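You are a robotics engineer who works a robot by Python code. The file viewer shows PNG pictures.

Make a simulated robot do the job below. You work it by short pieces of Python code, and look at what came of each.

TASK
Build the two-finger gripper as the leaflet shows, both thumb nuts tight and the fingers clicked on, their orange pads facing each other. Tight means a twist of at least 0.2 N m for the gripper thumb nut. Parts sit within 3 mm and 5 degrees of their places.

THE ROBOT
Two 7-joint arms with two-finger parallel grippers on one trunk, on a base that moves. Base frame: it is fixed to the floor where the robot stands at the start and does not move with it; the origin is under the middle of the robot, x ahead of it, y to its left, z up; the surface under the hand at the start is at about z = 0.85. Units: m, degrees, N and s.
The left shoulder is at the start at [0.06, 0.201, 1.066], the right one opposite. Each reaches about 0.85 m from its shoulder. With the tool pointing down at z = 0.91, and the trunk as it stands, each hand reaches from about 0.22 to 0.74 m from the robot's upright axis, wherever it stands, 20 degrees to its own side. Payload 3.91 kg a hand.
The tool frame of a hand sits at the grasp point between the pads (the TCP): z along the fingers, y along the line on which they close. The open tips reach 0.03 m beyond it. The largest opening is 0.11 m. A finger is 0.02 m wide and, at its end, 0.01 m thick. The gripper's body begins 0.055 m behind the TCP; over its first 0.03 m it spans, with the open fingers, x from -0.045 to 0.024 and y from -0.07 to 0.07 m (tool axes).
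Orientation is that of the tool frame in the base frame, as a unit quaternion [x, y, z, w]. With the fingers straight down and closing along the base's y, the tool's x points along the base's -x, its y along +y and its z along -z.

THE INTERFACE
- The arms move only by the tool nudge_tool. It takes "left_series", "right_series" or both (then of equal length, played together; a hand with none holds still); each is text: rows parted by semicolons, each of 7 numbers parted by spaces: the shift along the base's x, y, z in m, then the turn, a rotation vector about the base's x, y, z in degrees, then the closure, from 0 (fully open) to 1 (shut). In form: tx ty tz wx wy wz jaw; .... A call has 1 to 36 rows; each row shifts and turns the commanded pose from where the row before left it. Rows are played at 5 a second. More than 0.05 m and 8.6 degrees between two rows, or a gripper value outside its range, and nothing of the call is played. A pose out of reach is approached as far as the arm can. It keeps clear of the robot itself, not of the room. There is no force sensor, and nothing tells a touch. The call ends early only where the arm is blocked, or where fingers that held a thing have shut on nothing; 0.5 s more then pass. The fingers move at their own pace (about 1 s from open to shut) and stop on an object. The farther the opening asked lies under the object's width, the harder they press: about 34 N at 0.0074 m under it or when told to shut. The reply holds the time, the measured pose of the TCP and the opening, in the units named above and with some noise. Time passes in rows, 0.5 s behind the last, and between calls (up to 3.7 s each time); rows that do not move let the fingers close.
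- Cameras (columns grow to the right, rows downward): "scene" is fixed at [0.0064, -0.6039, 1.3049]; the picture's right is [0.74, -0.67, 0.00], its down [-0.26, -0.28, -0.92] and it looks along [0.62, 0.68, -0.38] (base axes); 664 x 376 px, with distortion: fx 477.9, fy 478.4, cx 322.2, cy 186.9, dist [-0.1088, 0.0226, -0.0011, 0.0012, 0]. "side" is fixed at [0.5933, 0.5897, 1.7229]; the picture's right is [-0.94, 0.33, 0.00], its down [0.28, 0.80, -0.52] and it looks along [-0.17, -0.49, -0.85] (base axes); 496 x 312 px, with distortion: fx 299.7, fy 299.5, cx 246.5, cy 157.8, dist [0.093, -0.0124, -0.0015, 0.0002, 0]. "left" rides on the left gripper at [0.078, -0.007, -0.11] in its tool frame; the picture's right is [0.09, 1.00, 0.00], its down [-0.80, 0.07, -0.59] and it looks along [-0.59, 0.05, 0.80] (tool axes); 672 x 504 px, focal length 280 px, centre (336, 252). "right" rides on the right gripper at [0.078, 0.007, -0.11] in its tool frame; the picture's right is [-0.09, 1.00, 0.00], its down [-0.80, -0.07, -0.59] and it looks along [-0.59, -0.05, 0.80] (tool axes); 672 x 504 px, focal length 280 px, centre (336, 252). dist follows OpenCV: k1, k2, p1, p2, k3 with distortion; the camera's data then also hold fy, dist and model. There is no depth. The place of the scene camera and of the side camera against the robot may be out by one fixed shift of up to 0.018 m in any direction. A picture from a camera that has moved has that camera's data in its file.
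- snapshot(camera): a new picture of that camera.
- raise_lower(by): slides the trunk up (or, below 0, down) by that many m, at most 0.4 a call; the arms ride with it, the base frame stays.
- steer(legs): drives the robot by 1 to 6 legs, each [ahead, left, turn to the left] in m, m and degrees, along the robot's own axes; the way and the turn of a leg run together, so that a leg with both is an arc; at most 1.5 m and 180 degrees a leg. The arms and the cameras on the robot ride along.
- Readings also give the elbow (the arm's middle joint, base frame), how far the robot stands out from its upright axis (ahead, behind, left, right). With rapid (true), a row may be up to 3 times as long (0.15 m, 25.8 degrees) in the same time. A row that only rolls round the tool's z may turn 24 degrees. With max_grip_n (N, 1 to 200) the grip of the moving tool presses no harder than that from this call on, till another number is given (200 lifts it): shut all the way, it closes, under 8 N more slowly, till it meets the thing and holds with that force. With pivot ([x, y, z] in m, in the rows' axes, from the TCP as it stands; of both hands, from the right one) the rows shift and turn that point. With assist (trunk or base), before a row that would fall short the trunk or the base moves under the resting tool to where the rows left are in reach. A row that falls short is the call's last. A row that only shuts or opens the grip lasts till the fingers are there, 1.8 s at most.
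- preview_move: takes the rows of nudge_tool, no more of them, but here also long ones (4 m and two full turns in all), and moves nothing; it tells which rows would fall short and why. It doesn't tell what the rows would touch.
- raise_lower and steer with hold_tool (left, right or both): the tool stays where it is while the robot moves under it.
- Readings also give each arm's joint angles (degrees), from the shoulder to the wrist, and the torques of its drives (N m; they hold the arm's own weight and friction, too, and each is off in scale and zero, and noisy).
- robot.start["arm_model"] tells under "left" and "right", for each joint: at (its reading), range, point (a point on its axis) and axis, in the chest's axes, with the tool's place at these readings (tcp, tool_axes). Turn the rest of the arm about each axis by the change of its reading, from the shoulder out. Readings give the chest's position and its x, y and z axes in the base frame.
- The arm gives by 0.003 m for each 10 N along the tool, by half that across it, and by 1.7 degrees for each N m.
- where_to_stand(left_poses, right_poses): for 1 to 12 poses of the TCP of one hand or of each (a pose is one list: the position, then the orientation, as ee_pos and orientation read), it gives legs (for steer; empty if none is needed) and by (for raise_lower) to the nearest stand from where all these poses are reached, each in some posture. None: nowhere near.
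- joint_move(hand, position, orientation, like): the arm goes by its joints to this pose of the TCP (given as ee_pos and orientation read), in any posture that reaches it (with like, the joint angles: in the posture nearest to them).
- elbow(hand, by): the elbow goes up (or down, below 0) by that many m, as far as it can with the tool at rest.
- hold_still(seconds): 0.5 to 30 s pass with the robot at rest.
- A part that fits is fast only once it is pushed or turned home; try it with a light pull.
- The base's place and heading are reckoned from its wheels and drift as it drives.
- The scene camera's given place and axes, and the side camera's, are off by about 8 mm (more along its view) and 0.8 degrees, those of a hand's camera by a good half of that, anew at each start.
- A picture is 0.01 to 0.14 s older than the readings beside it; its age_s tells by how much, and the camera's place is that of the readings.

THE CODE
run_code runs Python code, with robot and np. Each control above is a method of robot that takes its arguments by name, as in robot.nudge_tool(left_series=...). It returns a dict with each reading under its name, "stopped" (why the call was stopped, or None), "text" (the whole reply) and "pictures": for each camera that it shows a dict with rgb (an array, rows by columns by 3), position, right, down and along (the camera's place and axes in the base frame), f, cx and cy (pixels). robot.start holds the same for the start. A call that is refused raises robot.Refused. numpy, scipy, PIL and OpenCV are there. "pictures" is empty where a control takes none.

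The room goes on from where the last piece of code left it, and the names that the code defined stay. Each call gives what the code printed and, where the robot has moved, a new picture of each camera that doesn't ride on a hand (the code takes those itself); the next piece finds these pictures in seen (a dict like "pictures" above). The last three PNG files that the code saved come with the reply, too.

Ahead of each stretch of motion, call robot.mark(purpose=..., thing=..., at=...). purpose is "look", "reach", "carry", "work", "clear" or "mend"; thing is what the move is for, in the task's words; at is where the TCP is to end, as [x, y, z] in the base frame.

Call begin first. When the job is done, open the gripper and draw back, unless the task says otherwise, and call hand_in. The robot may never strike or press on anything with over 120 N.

Request:
begin()

```text
The code runs in /workdir/runs/start0.
time_s: 0.0
left_ee_pos: [0.3821, 0.2871, 1.1325]
left_orientation: [0.0, 1.0, 0.001, -0.001]
left_finger_gap: 0.1099
left_joint angles: [-1.6, 2.2, 1.0, 97.5, -20.3, 81.8, 5.8]
left_joint torques: [-2.38, -6.35, 2.46, -6.34, 0.04, 0.0, 0.03]
left_elbow: [0.0761, 0.3163, 1.3829]
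right_ee_pos: [0.4452, -0.0126, 1.1295]
right_orientation: [0.0, 1.0, 0.0, -0.001]
right_finger_gap: 0.11
right_joint angles: [-31.2, 30.8, 5.8, 78.1, -19.1, 83.8, 40.7]
right_joint torques: [-3.37, -10.49, 1.76, -5.78, 0.16, 0.21, -0.11]
right_elbow: [0.209, -0.2158, 1.3702]
trunk travel left (down, up): [-0.51, 0.08]
robot x, y, heading: [-0.0002, -0.0025, 0.1]
stands out: [0.498, 0.287, 0.381, 0.296]
chest position: [0.0018, -0.0002, 1.0663]
chest axes: [[1.0, 0.0, -0.0015], [0.0, 1.0, -0.0006], [0.0015, 0.0006, 1.0]]
at 0 s; pictures: scene, side
```

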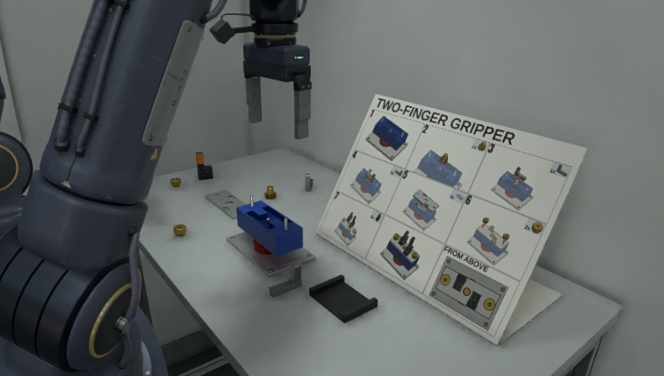

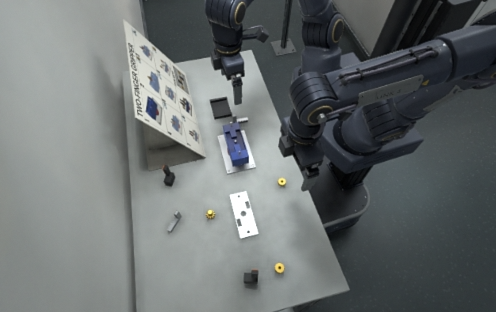

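```python
from PIL import Image
import cv2, os
print(os.getcwd())
print({k:(v if k not in('pictures','text') else '...') for k,v in robot.start.items()})
P={}
for c in ['scene','side','left','right']:
    r=robot.snapshot(camera=c)
    P[c]=r['pictures'][c]
    print(c,{k:v for k,v in P[c].items() if k!='rgb'})
def save(name,img,s=1,crop=None):
    if crop is not None:
        x0,y0,x1,y1=crop; img=img[y0:y1,x0:x1]
    if s!=1: img=cv2.resize(img,None,fx=s,fy=s,interpolation=cv2.INTER_CUBIC)
    Image.fromarray(img).save(name)
save('a.png',P['scene']['rgb'],4,(310,80,600,350))
save('l.png',P['left']['rgb'],2)
save('r.png',P['right']['rgb'],2)
```

```text
/workdir/runs/start0
{'stopped': None, 'text': '...', 'time_s': 0.0, 'left_ee_pos': [0.3821, 0.2871, 1.1325], 'left_orientation': [0.0, 1.0, 0.001, -0.001], 'left_finger_gap': 0.1099, 'left_joint angles': [-1.6, 2.2, 1.0, 97.5, -20.3, 81.8, 5.8], 'left_joint torques': [-2.38, -6.35, 2.46, -6.34, 0.04, 0.0, 0.03], 'left_elbow': [0.0761, 0.3163, 1.3829], 'right_ee_pos': [0.4452, -0.0126, 1.1295], 'right_orientation': [0.0, 1.0, 0.0, -0.001], 'right_finger_gap': 0.11, 'right_joint angles': [-31.2, 30.8, 5.8, 78.1, -19.1, 83.8, 40.7], 'right_joint torques': [-3.37, -10.49, 1.76, -5.78, 0.16, 0.21, -0.11], 'right_elbow': [0.209, -0.2158, 1.3702], 'trunk travel left (down, up)': [-0.51, 0.08], 'robot x, y, heading': [-0.0002, -0.0025, 0.1], 'stands out': [0.498, 0.287, 0.381, 0.296], 'chest position': [0.0018, -0.0002, 1.0663], 'chest axes': [[1.0, 0.0, -0.0015], [0.0, 1.0, -0.0006], [0.0015, 0.0006, 1.0]], 'pictures': '...', 'arm_model': {'left': {'at': [-1.6, 2.16, 1.02, 97.53, -20.29, 81.78, 5.81], 'range': [[-129.0, 129.0], [-84.0, 118.0], [-147.0, 147.0], [2.0, 152.0], [-164.0, 164.0], [-115.0, 115.0], [-172.0, 172.0]],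 'point': [[0.0586, 0.1456, -0.1508], [0.0584, 0.2007, 0.0004], [0.062, 0.2353, 0.0957], [0.0706, 0.316, 0.3179], [0.1689, 0.306, 0.3039], [0.3779, 0.2848, 0.2739], [0.378, 0.2848, 0.2039]], 'axis': [[-0.0014, 0.3423, 0.9396], [0.0285, 0.9392, -0.3421], [-0.0362, -0.3411, -0.9394], [0.0463, 0.9384, -0.3425], [-0.9849, 0.1001, 0.1411], [0.1013, 0.9949, 0.0008], [-0.002, -0.0006, 1.0]], 'slides': [False, False, False, False, False, False, False], 'tcp': [0.3783, 0.2849, 0.0689], 'tool_axes': [[-1.0, -0.0001, -0.002], [-0.0001, 1.0, 0.0006], [0.002, 0.0006, -1.0]]}, 'right': {'at': [-31.16, 30.84, 5.84, 78.14, -19.11, 83.84, 40.68], 'range': [[-129.0, 129.0], [-84.0, 118.0], [-147.0, 147.0], [2.0, 152.0], [-164.0, 164.0], [-115.0, 115.0], [-172.0, 172.0]], 'point': [[0.0586, -0.1468, -0.151], [0.0584, -0.2021, 0.0002], [0.1027, -0.2067, 0.0913], [0.2062, -0.2176, 0.3038], [0.2815, -0.1528, 0.2932], [0.4415, -0.0153, 0.2709], [0.4416, -0.0153, 0.2009]], 'axis': [[0.0014, 0.3435, -0.9392], [-0.5179, 0.8037, 0.2931], [0.4373, -0.0458, 0.8981], [-0.59, 0.7391, 0.325], [0.7541, 0.6482, -0.1053], [-0.6519, 0.7583, -0.0006], [0.0019, 0.0008, -1.0]], 'slides': [False, False, False, False, False, False, False], 'tcp': [0.4419, -0.0151, 0.0659], 'tool_axes': [[-1.0, -0.0001, -0.0019], [-0.0001, 1.0, 0.0008], [0.0019, 0.0008, -1.0]]}}}
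scene {'position': array([ 0.0064, -0.6039,  1.3049]), 'right': array([ 0.7391, -0.6736,  0.    ]), 'down': array([-0.2587, -0.2839, -0.9233]), 'along': array([ 0.622 ,  0.6824, -0.3841]), 'f': 477.9, 'cx': 322.2, 'cy': 186.9, 'fy': 478.4, 'dist': array([-0.1088,  0.0226, -0.0011,  0.0012,  0.    ]), 'model': 'radial', 'age_s': 0.114}
side {'position': array([0.5933, 0.5897, 1.7229]), 'right': array([-0.9428,  0.3334,  0.    ]), 'down': array([ 0.284 ,  0.8029, -0.5241]), 'along': array([-0.1748, -0.4941, -0.8516]), 'f': 299.7, 'cx': 246.5, 'cy': 157.8, 'fy': 299.5, 'dist': array([ 0.093 , -0.0124, -0.0015,  0.0002,  0.    ]), 'model': 'radial', 'age_s': 0.13}
left {'position': array([0.303 , 0.2807, 1.2433]), 'right': array([-0.0865,  0.9962, -0.0014]), 'down': array([0.8015, 0.0705, 0.5939]), 'along': array([ 0.5917,  0.0503, -0.8046]), 'f': 280.0, 'cx': 336.0, 'cy': 252.0, 'age_s': 0.024}
right {'position': array([ 0.3682, -0.0062,  1.2396]), 'right': array([ 0.0895,  0.996 , -0.0017]), 'down': array([ 0.8013, -0.071 ,  0.594 ]), 'along': array([ 0.5916, -0.0545, -0.8045]), 'f': 280.0, 'cx': 336.0, 'cy': 252.0, 'age_s': 0.037}
at 0 s; pictures: a.png, l.png, r.png
```

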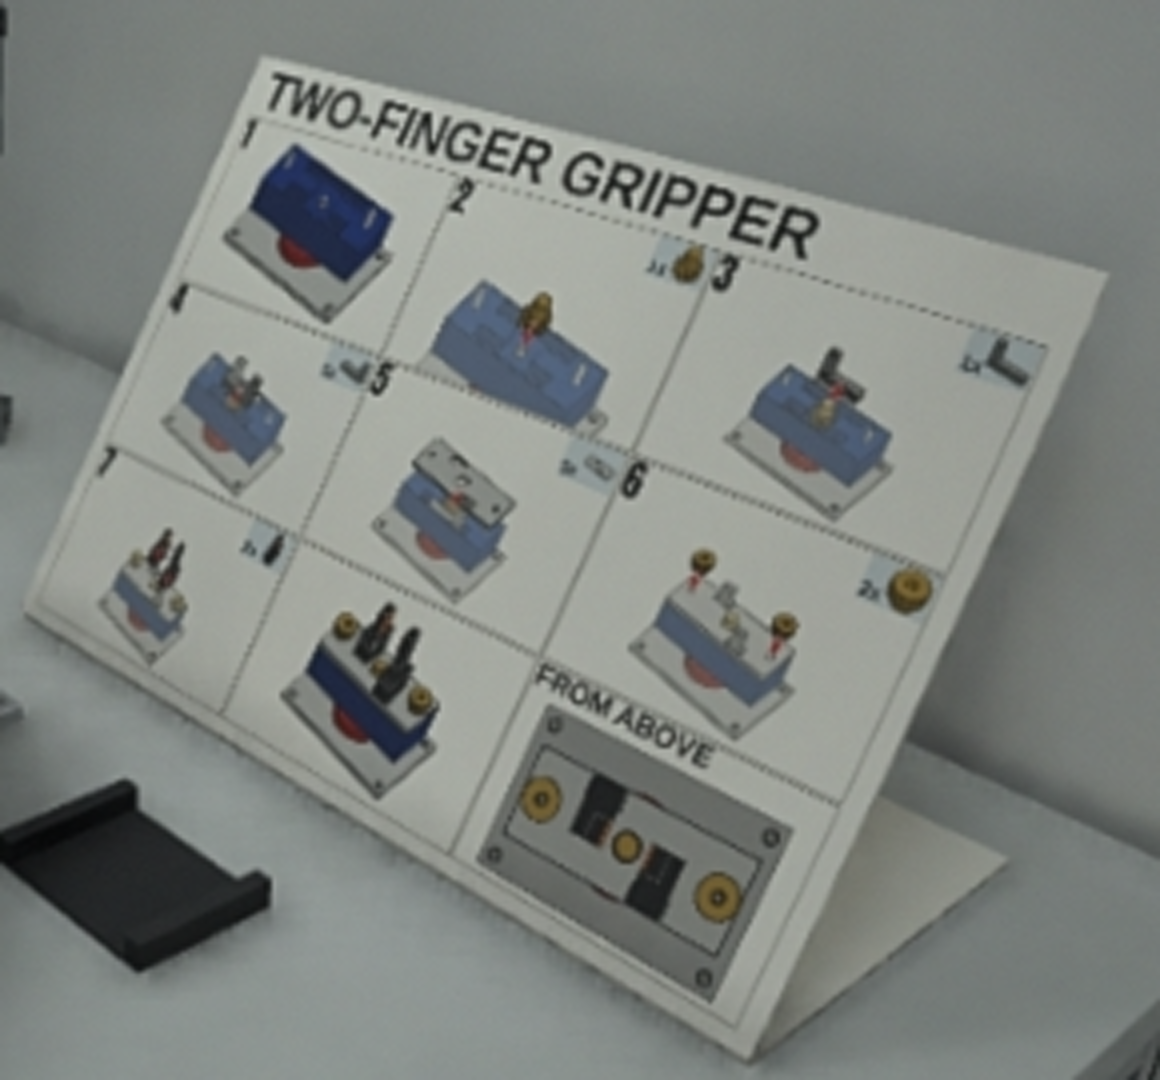

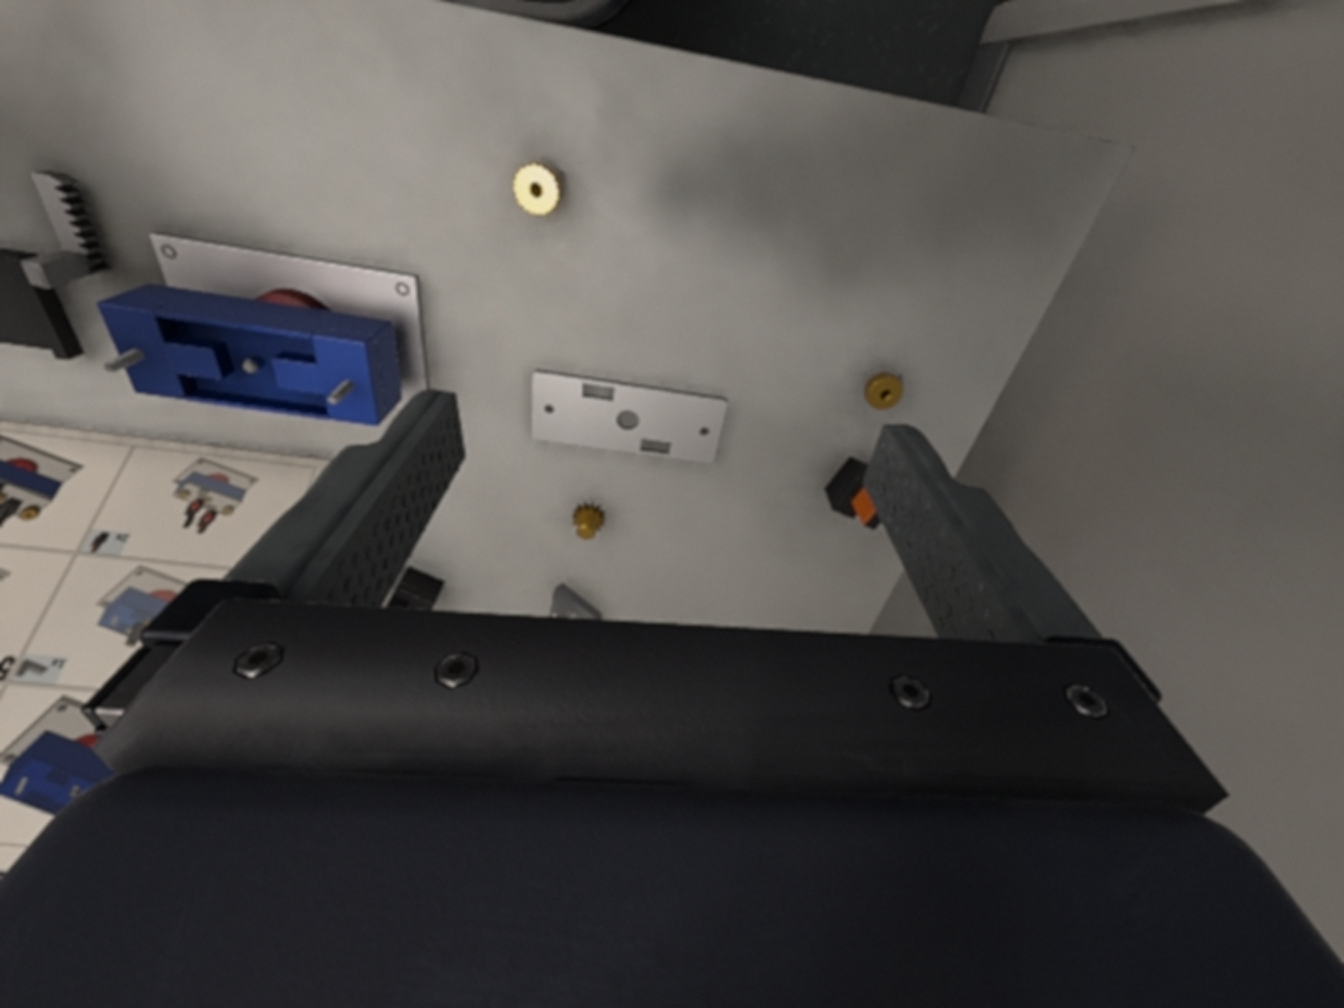

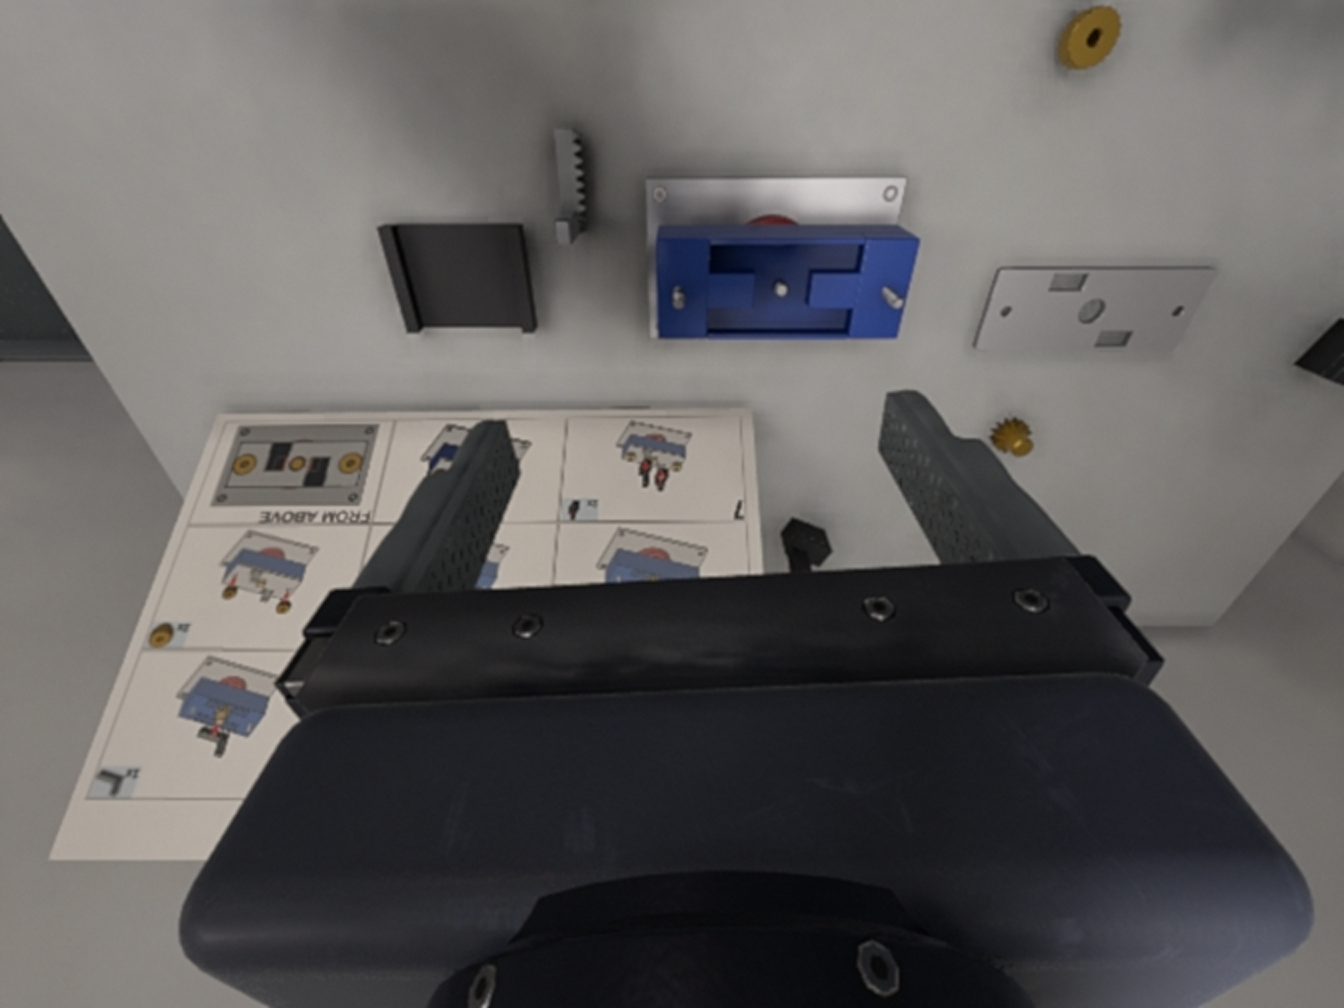

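```python
def avg(c,n=8):
    ims=[];
    for i in range(n):
        r=robot.snapshot(camera=c); p=r['pictures'][c]; ims.append(p['rgb'].astype(np.float32))
    q=dict(p); q['rgb']=np.clip(np.mean(ims,0),0,255).astype(np.uint8); q['f32']=np.mean(ims,0); q['r']={k:v for k,v in r.items() if k!='pictures'}
    return q
S0={c:avg(c,12) for c in ['scene','side','left','right']}
print(S0['right']['r'])
def gam(img,g=0.7): return (255*(img/255.)**g).astype(np.uint8)
save('a.png',gam(S0['scene']['rgb']),5,(150,135,400,335))
save('b.png',gam(S0['side']['rgb']),5,(140,80,320,300))
save('c.png',gam(S0['right']['rgb'])[::-1,::-1].copy(),4,(672-480,504-200,672-170,504-40))
```

```text
{'stopped': None, 'text': 'taken', 'taken': ''}
at 0 s; pictures: a.png, b.png, c.png
```

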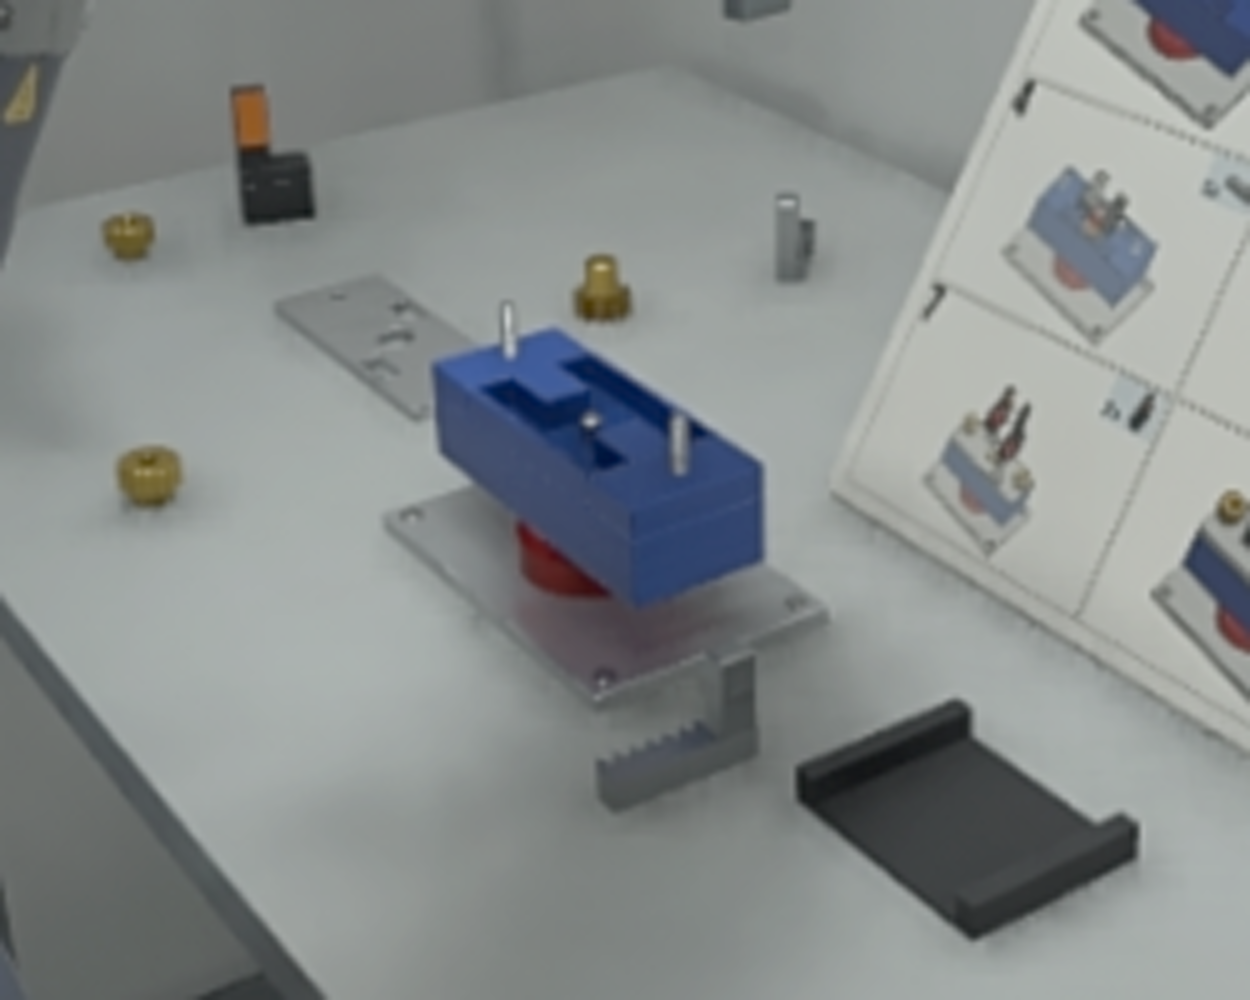

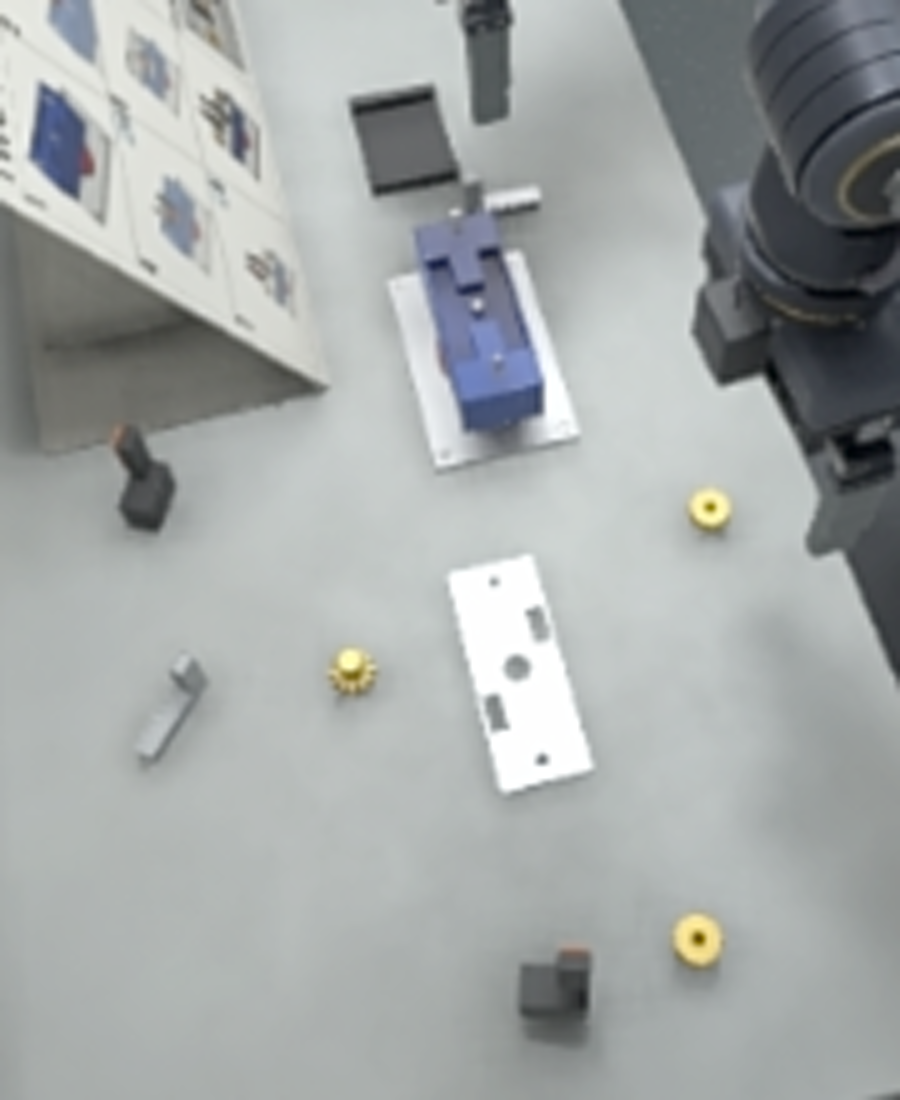

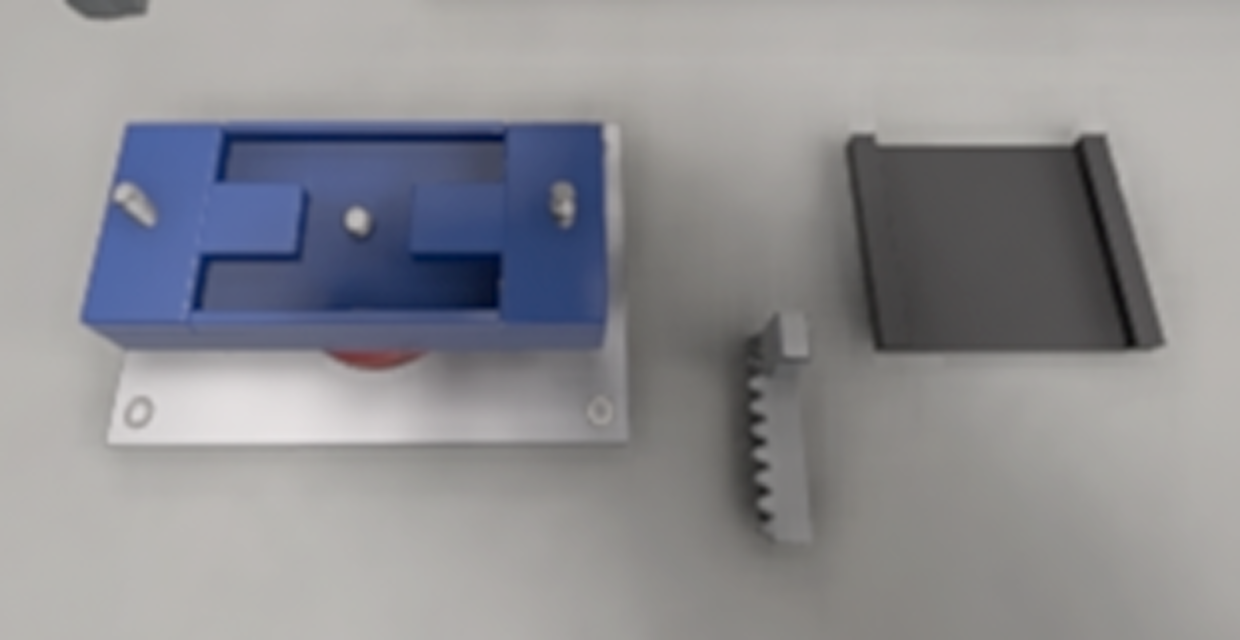

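```python
def ray(p,u,v):
    if 'dist' in p and p.get('dist') is not None:
        K=np.array([[p['f'],0,p['cx']],[0,p['fy'],p['cy']],[0,0,1.]])
        x,y=cv2.undistortPoints(np.array([[[u,v]]],float),K,np.array(p['dist'],float))[0,0]
    else:
        x=(u-p['cx'])/p['f']; y=(v-p['cy'])/p['f']
    d=x*np.array(p['right'])+y*np.array(p['down'])+np.array(p['along'])
    return np.array(p['position'],float), d/np.linalg.norm(d)
def onz(p,u,v,z):
    o,d=ray(p,u,v); return o+d*(z-o[2])/d[2]
def proj(p,X):
    X=np.asarray(X,float); d=X-np.array(p['position'])
    x=d@np.array(p['right']); y=d@np.array(p['down']); z=d@np.array(p['along'])
    x=x/z;y=y/z
    if 'dist' in p and p.get('dist') is not None:
        k1,k2,p1,p2,k3=p['dist']; r2=x*x+y*y; s=1+k1*r2+k2*r2**2+k3*r2**3
        x,y=x*s+2*p1*x*y+p2*(r2+2*x*x), y*s+p1*(r2+2*y*y)+2*p2*x*y
        return np.stack([p['f']*x+p['cx'],p['fy']*y+p['cy']],-1)
    return np.stack([p['f']*x+p['cx'],p['f']*y+p['cy']],-1)
def tri(obs):
    A=np.zeros((3,3));b=np.zeros(3);R=[]
    for p,u,v in obs:
        o,d=ray(p,u,v); M=np.eye(3)-np.outer(d,d); A+=M;b+=M@o;R.append((M,o))
    X=np.linalg.solve(A,b)
    return X,[float(np.linalg.norm(M@(X-o))) for M,o in R]
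np.set_printoptions(precision=4,suppress=True)
sc=S0['scene']
src=np.float32([[310+262/4,80+57/4],[310+1107/4,80+273/4],[310+750/4,80+1058/4],[310+25/4,80+607/4]])
dst=np.float32([[0,0],[1500,0],[1500,1150],[0,1150]])
H=cv2.getPerspectiveTransform(src,dst)
w=cv2.warpPerspective(sc['f32'],H,(1500,1150),flags=cv2.INTER_LANCZOS4)
save('a.png',np.clip(w*1.4,0,255).astype(np.uint8))
save('b.png',gam(S0['right']['rgb'])[::-1,::-1].copy(),4,(672-390,504-410,672-30,504-200))
save('c.png',gam(S0['left']['rgb'])[::-1,::-1].copy(),5,(672-180,504-420,672,504-200))
```

```text
at 0 s; pictures: a.png, b.png, c.png
```

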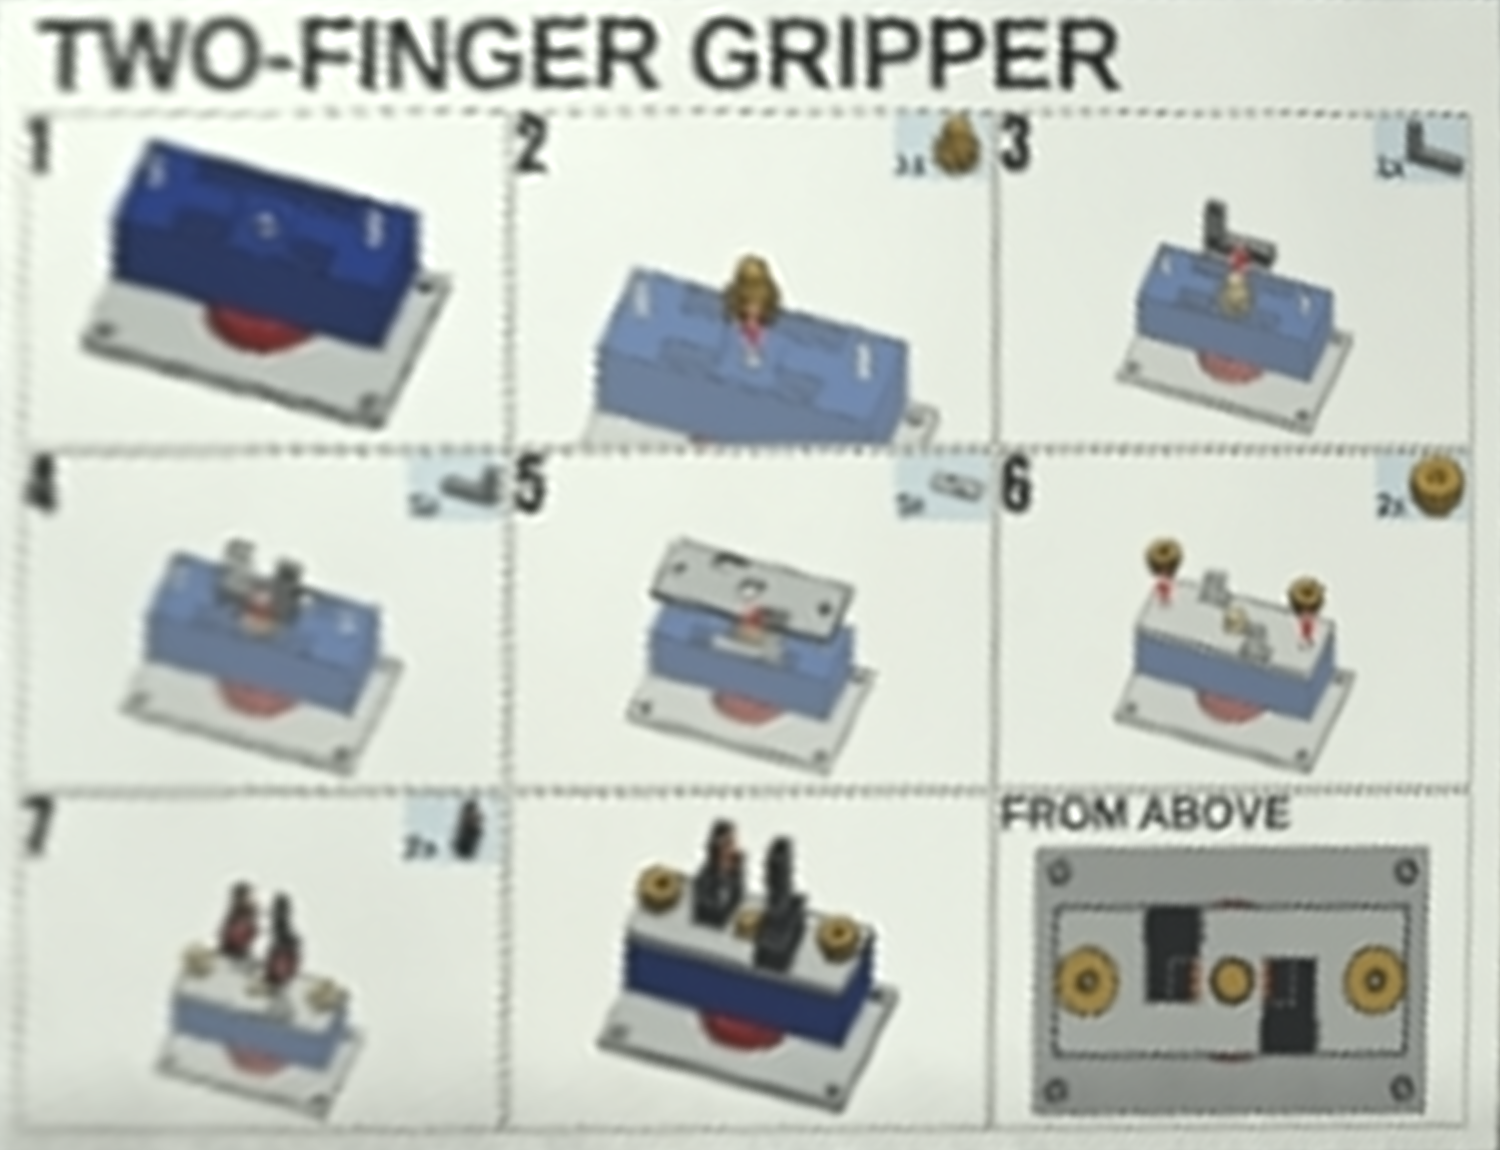

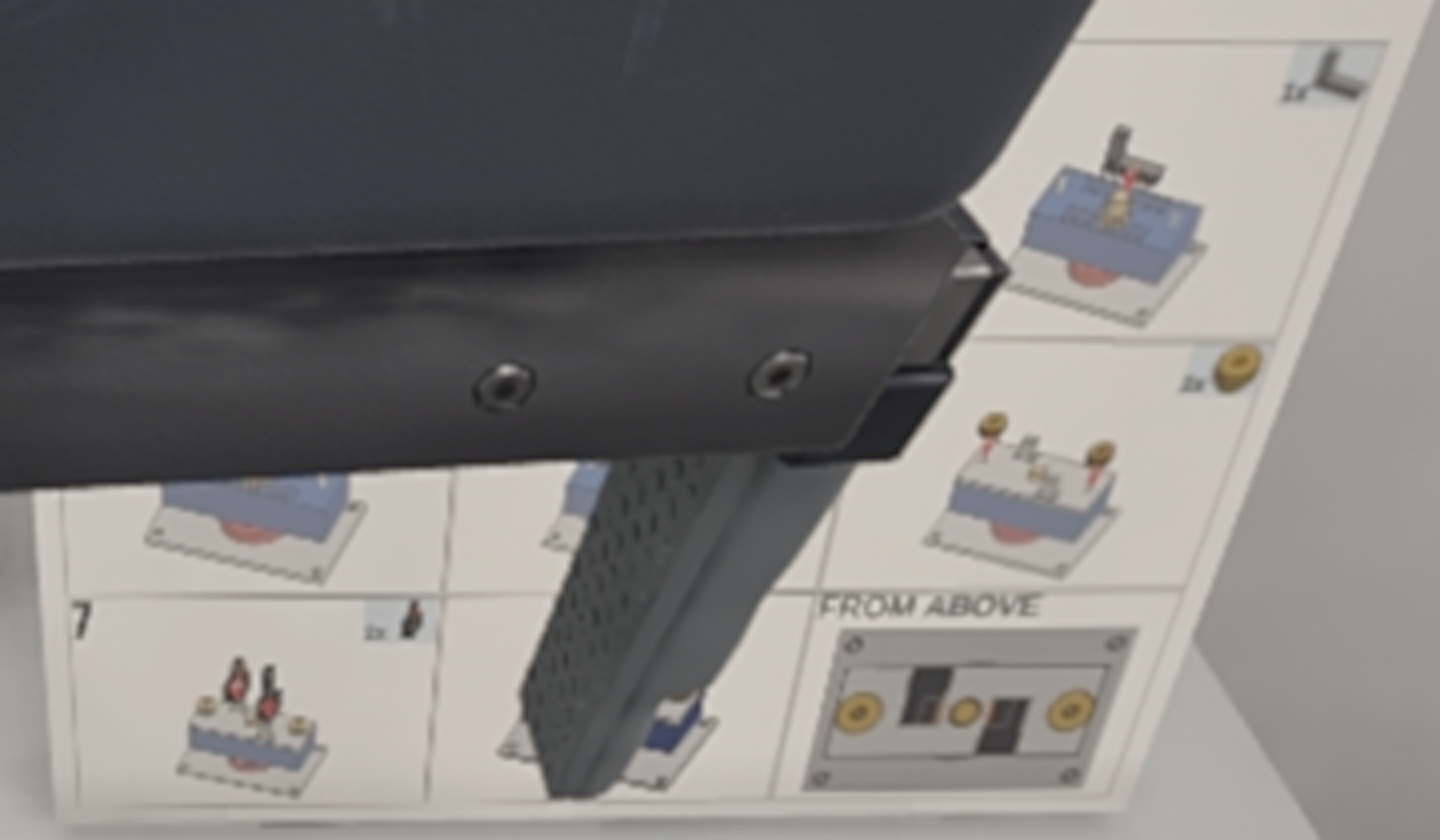

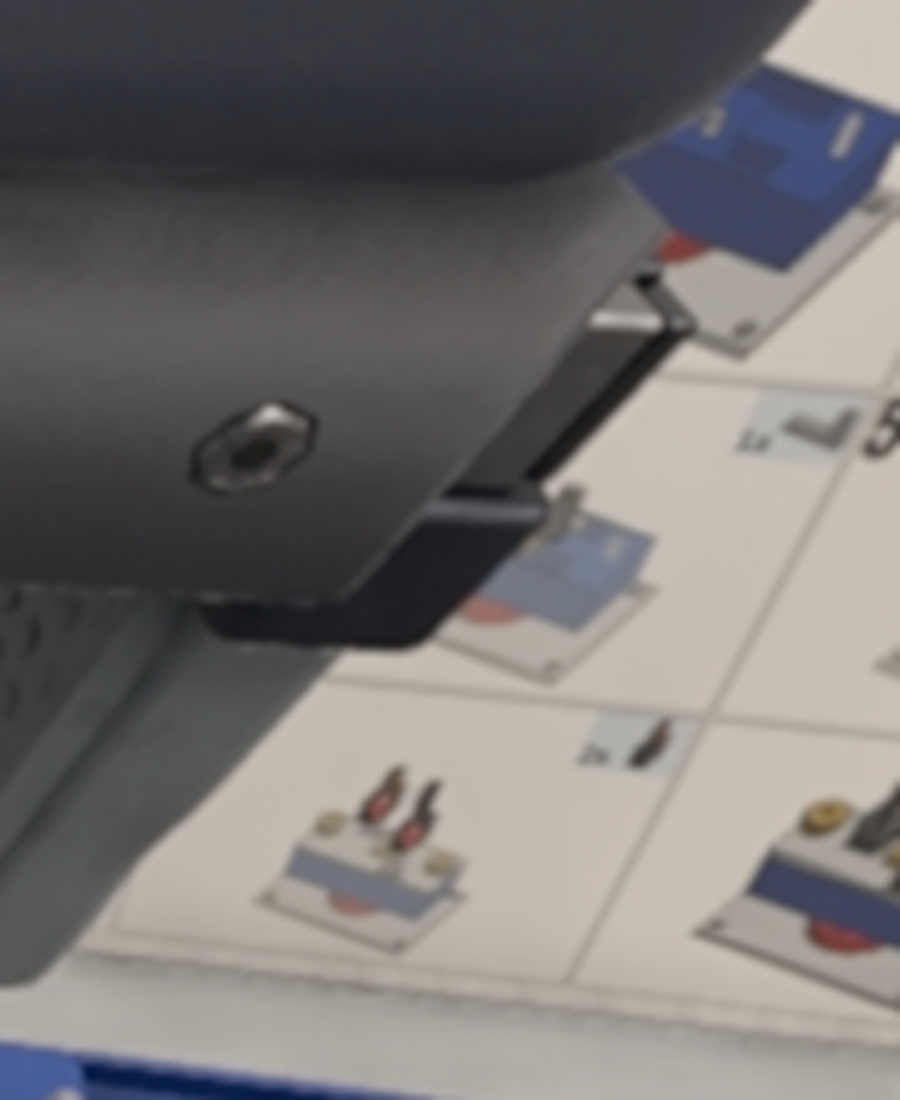

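```python
def zoom(p,box,s=8,name='z.png',g=0.7,step=10,pts=None,lines=None,ret=False,stretch=False):
    x0,y0,x1,y1=box
    src=p['f32'] if 'f32' in p else p['rgb'].astype(np.float32)
    M=np.array([[s,0,-x0*s],[0,s,-y0*s]],np.float64)   # picture px (x0+i/s) -> out px i
    im=cv2.warpAffine(src.astype(np.float32),M,(int((x1-x0)*s),int((y1-y0)*s)),flags=cv2.INTER_CUBIC)
    im=np.clip(im,0,255)
    if stretch:
        lo,hi=np.percentile(im,[0.5,99.5]); im=np.clip((im-lo)/(hi-lo)*255,0,255)
    im=np.ascontiguousarray((255*(im/255)**g).astype(np.uint8))
    if step:
        for x in range(int(np.ceil(x0/step))*step,int(x1),step):
            X=int((x-x0)*s); cv2.line(im,(X,0),(X,8),(255,255,0),1); cv2.putText(im,str(x),(X+2,20),0,0.4,(255,255,0),1)
            for y in range(int(np.ceil(y0/step))*step,int(y1),step):
                Y=int((y-y0)*s); cv2.circle(im,(X,Y),1,(0,255,255),-1)
        for y in range(int(np.ceil(y0/step))*step,int(y1),step):
            Y=int((y-y0)*s); cv2.line(im,(0,Y),(8,Y),(255,255,0),1); cv2.putText(im,str(y),(10,Y+4),0,0.4,(255,255,0),1)
    if lines is not None:
        for L in lines:
            q=(proj(p,np.array(L))-[x0,y0])*s
            cv2.polylines(im,[np.int32(np.round(q*16))],False,(255,0,255),1,cv2.LINE_AA,4)
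    if pts is not None:
        for q in (proj(p,np.array(pts))-[x0,y0])*s:
            cv2.drawMarker(im,(int(round(q[0])),int(round(q[1]))),(0,255,0),cv2.MARKER_CROSS,9,1)
    if ret: return im
    Image.fromarray(im).save(name)
zoom(S0['right'],(310,80,470,180),8,'a.png')
zoom(S0['left'],(40,105,220,225),7,'b.png')
zoom(S0['scene'],(220,185,330,305),9,'c.png')
```

```text
at 0 s; pictures: a.png, b.png, c.png
```

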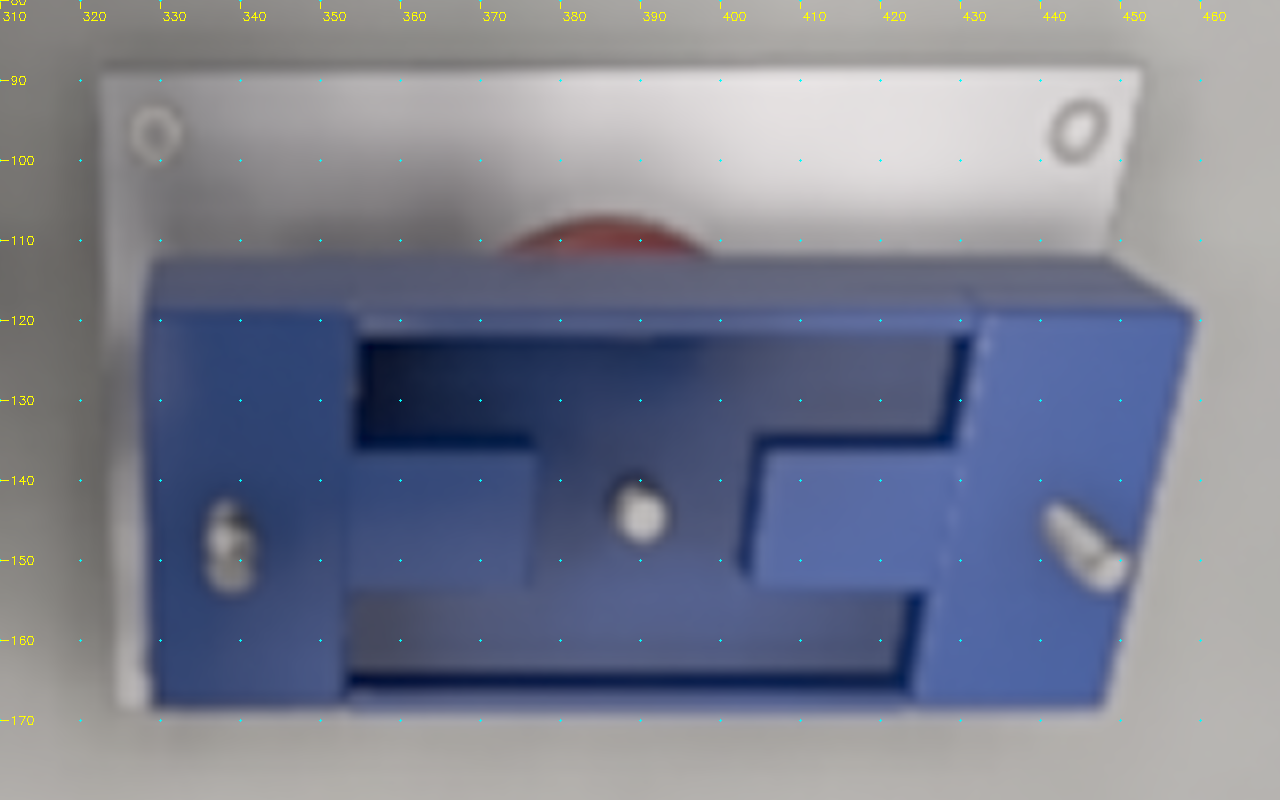

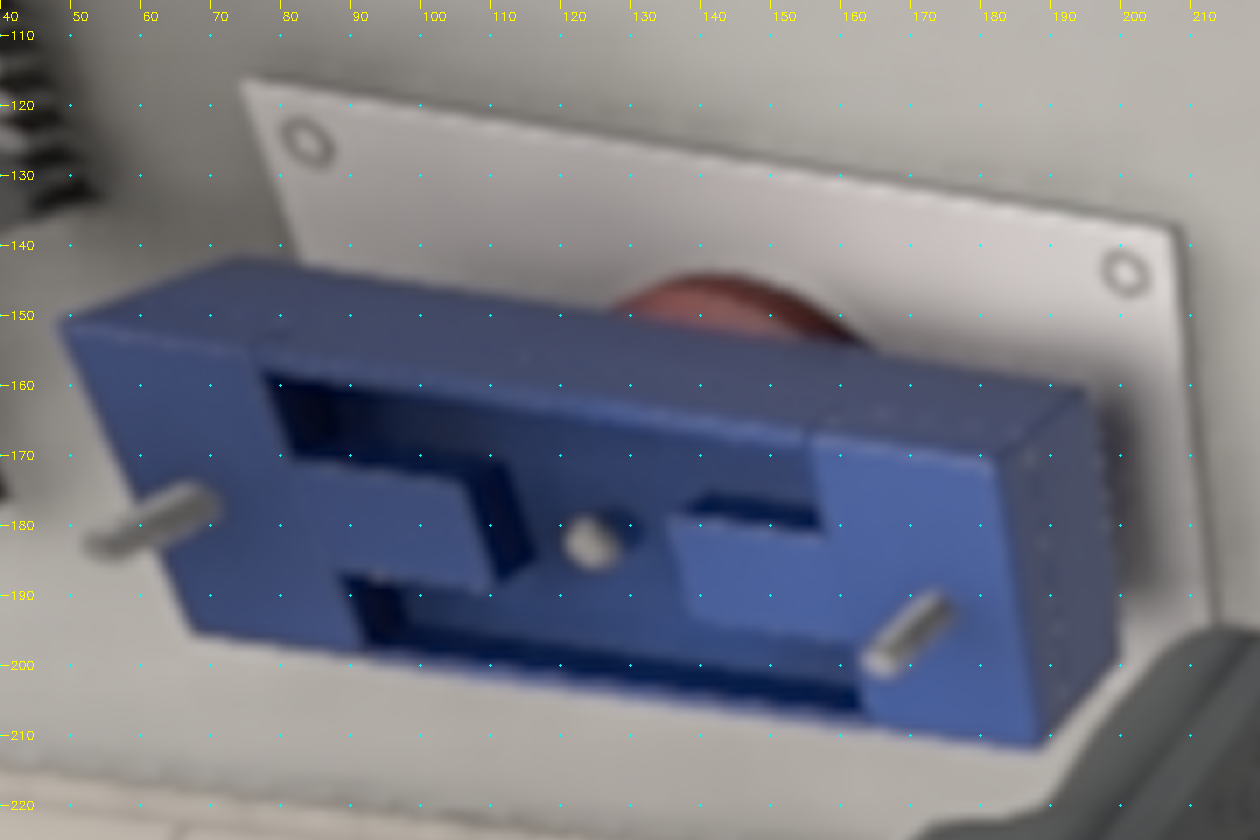

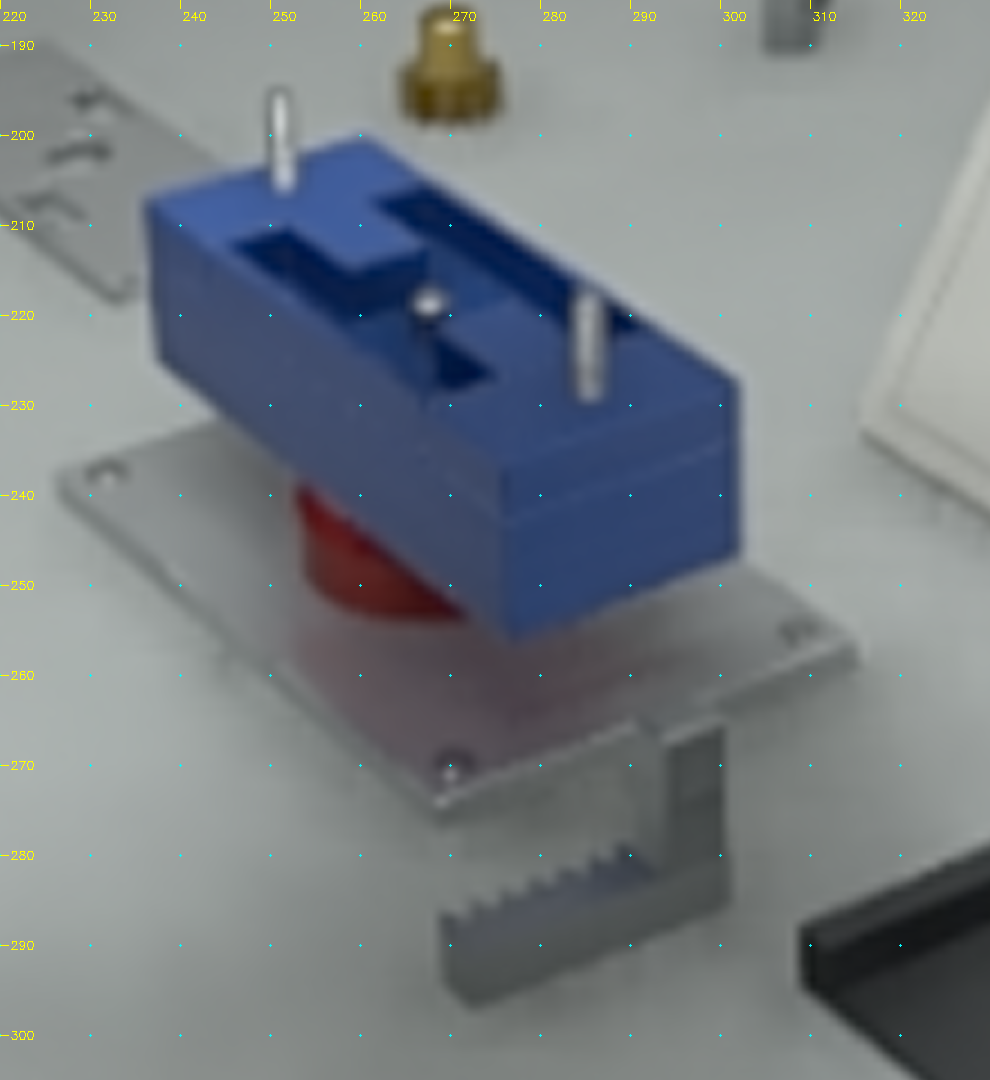

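```python
zoom(S0['right'],(470,0,672,240),5,'a.png')
zoom(S0['left'],(240,70,470,320),5,'b.png')
zoom(S0['side'],(150,90,300,295),6,'c.png')
```

```text
at 0 s; pictures: a.png, b.png, c.png
```

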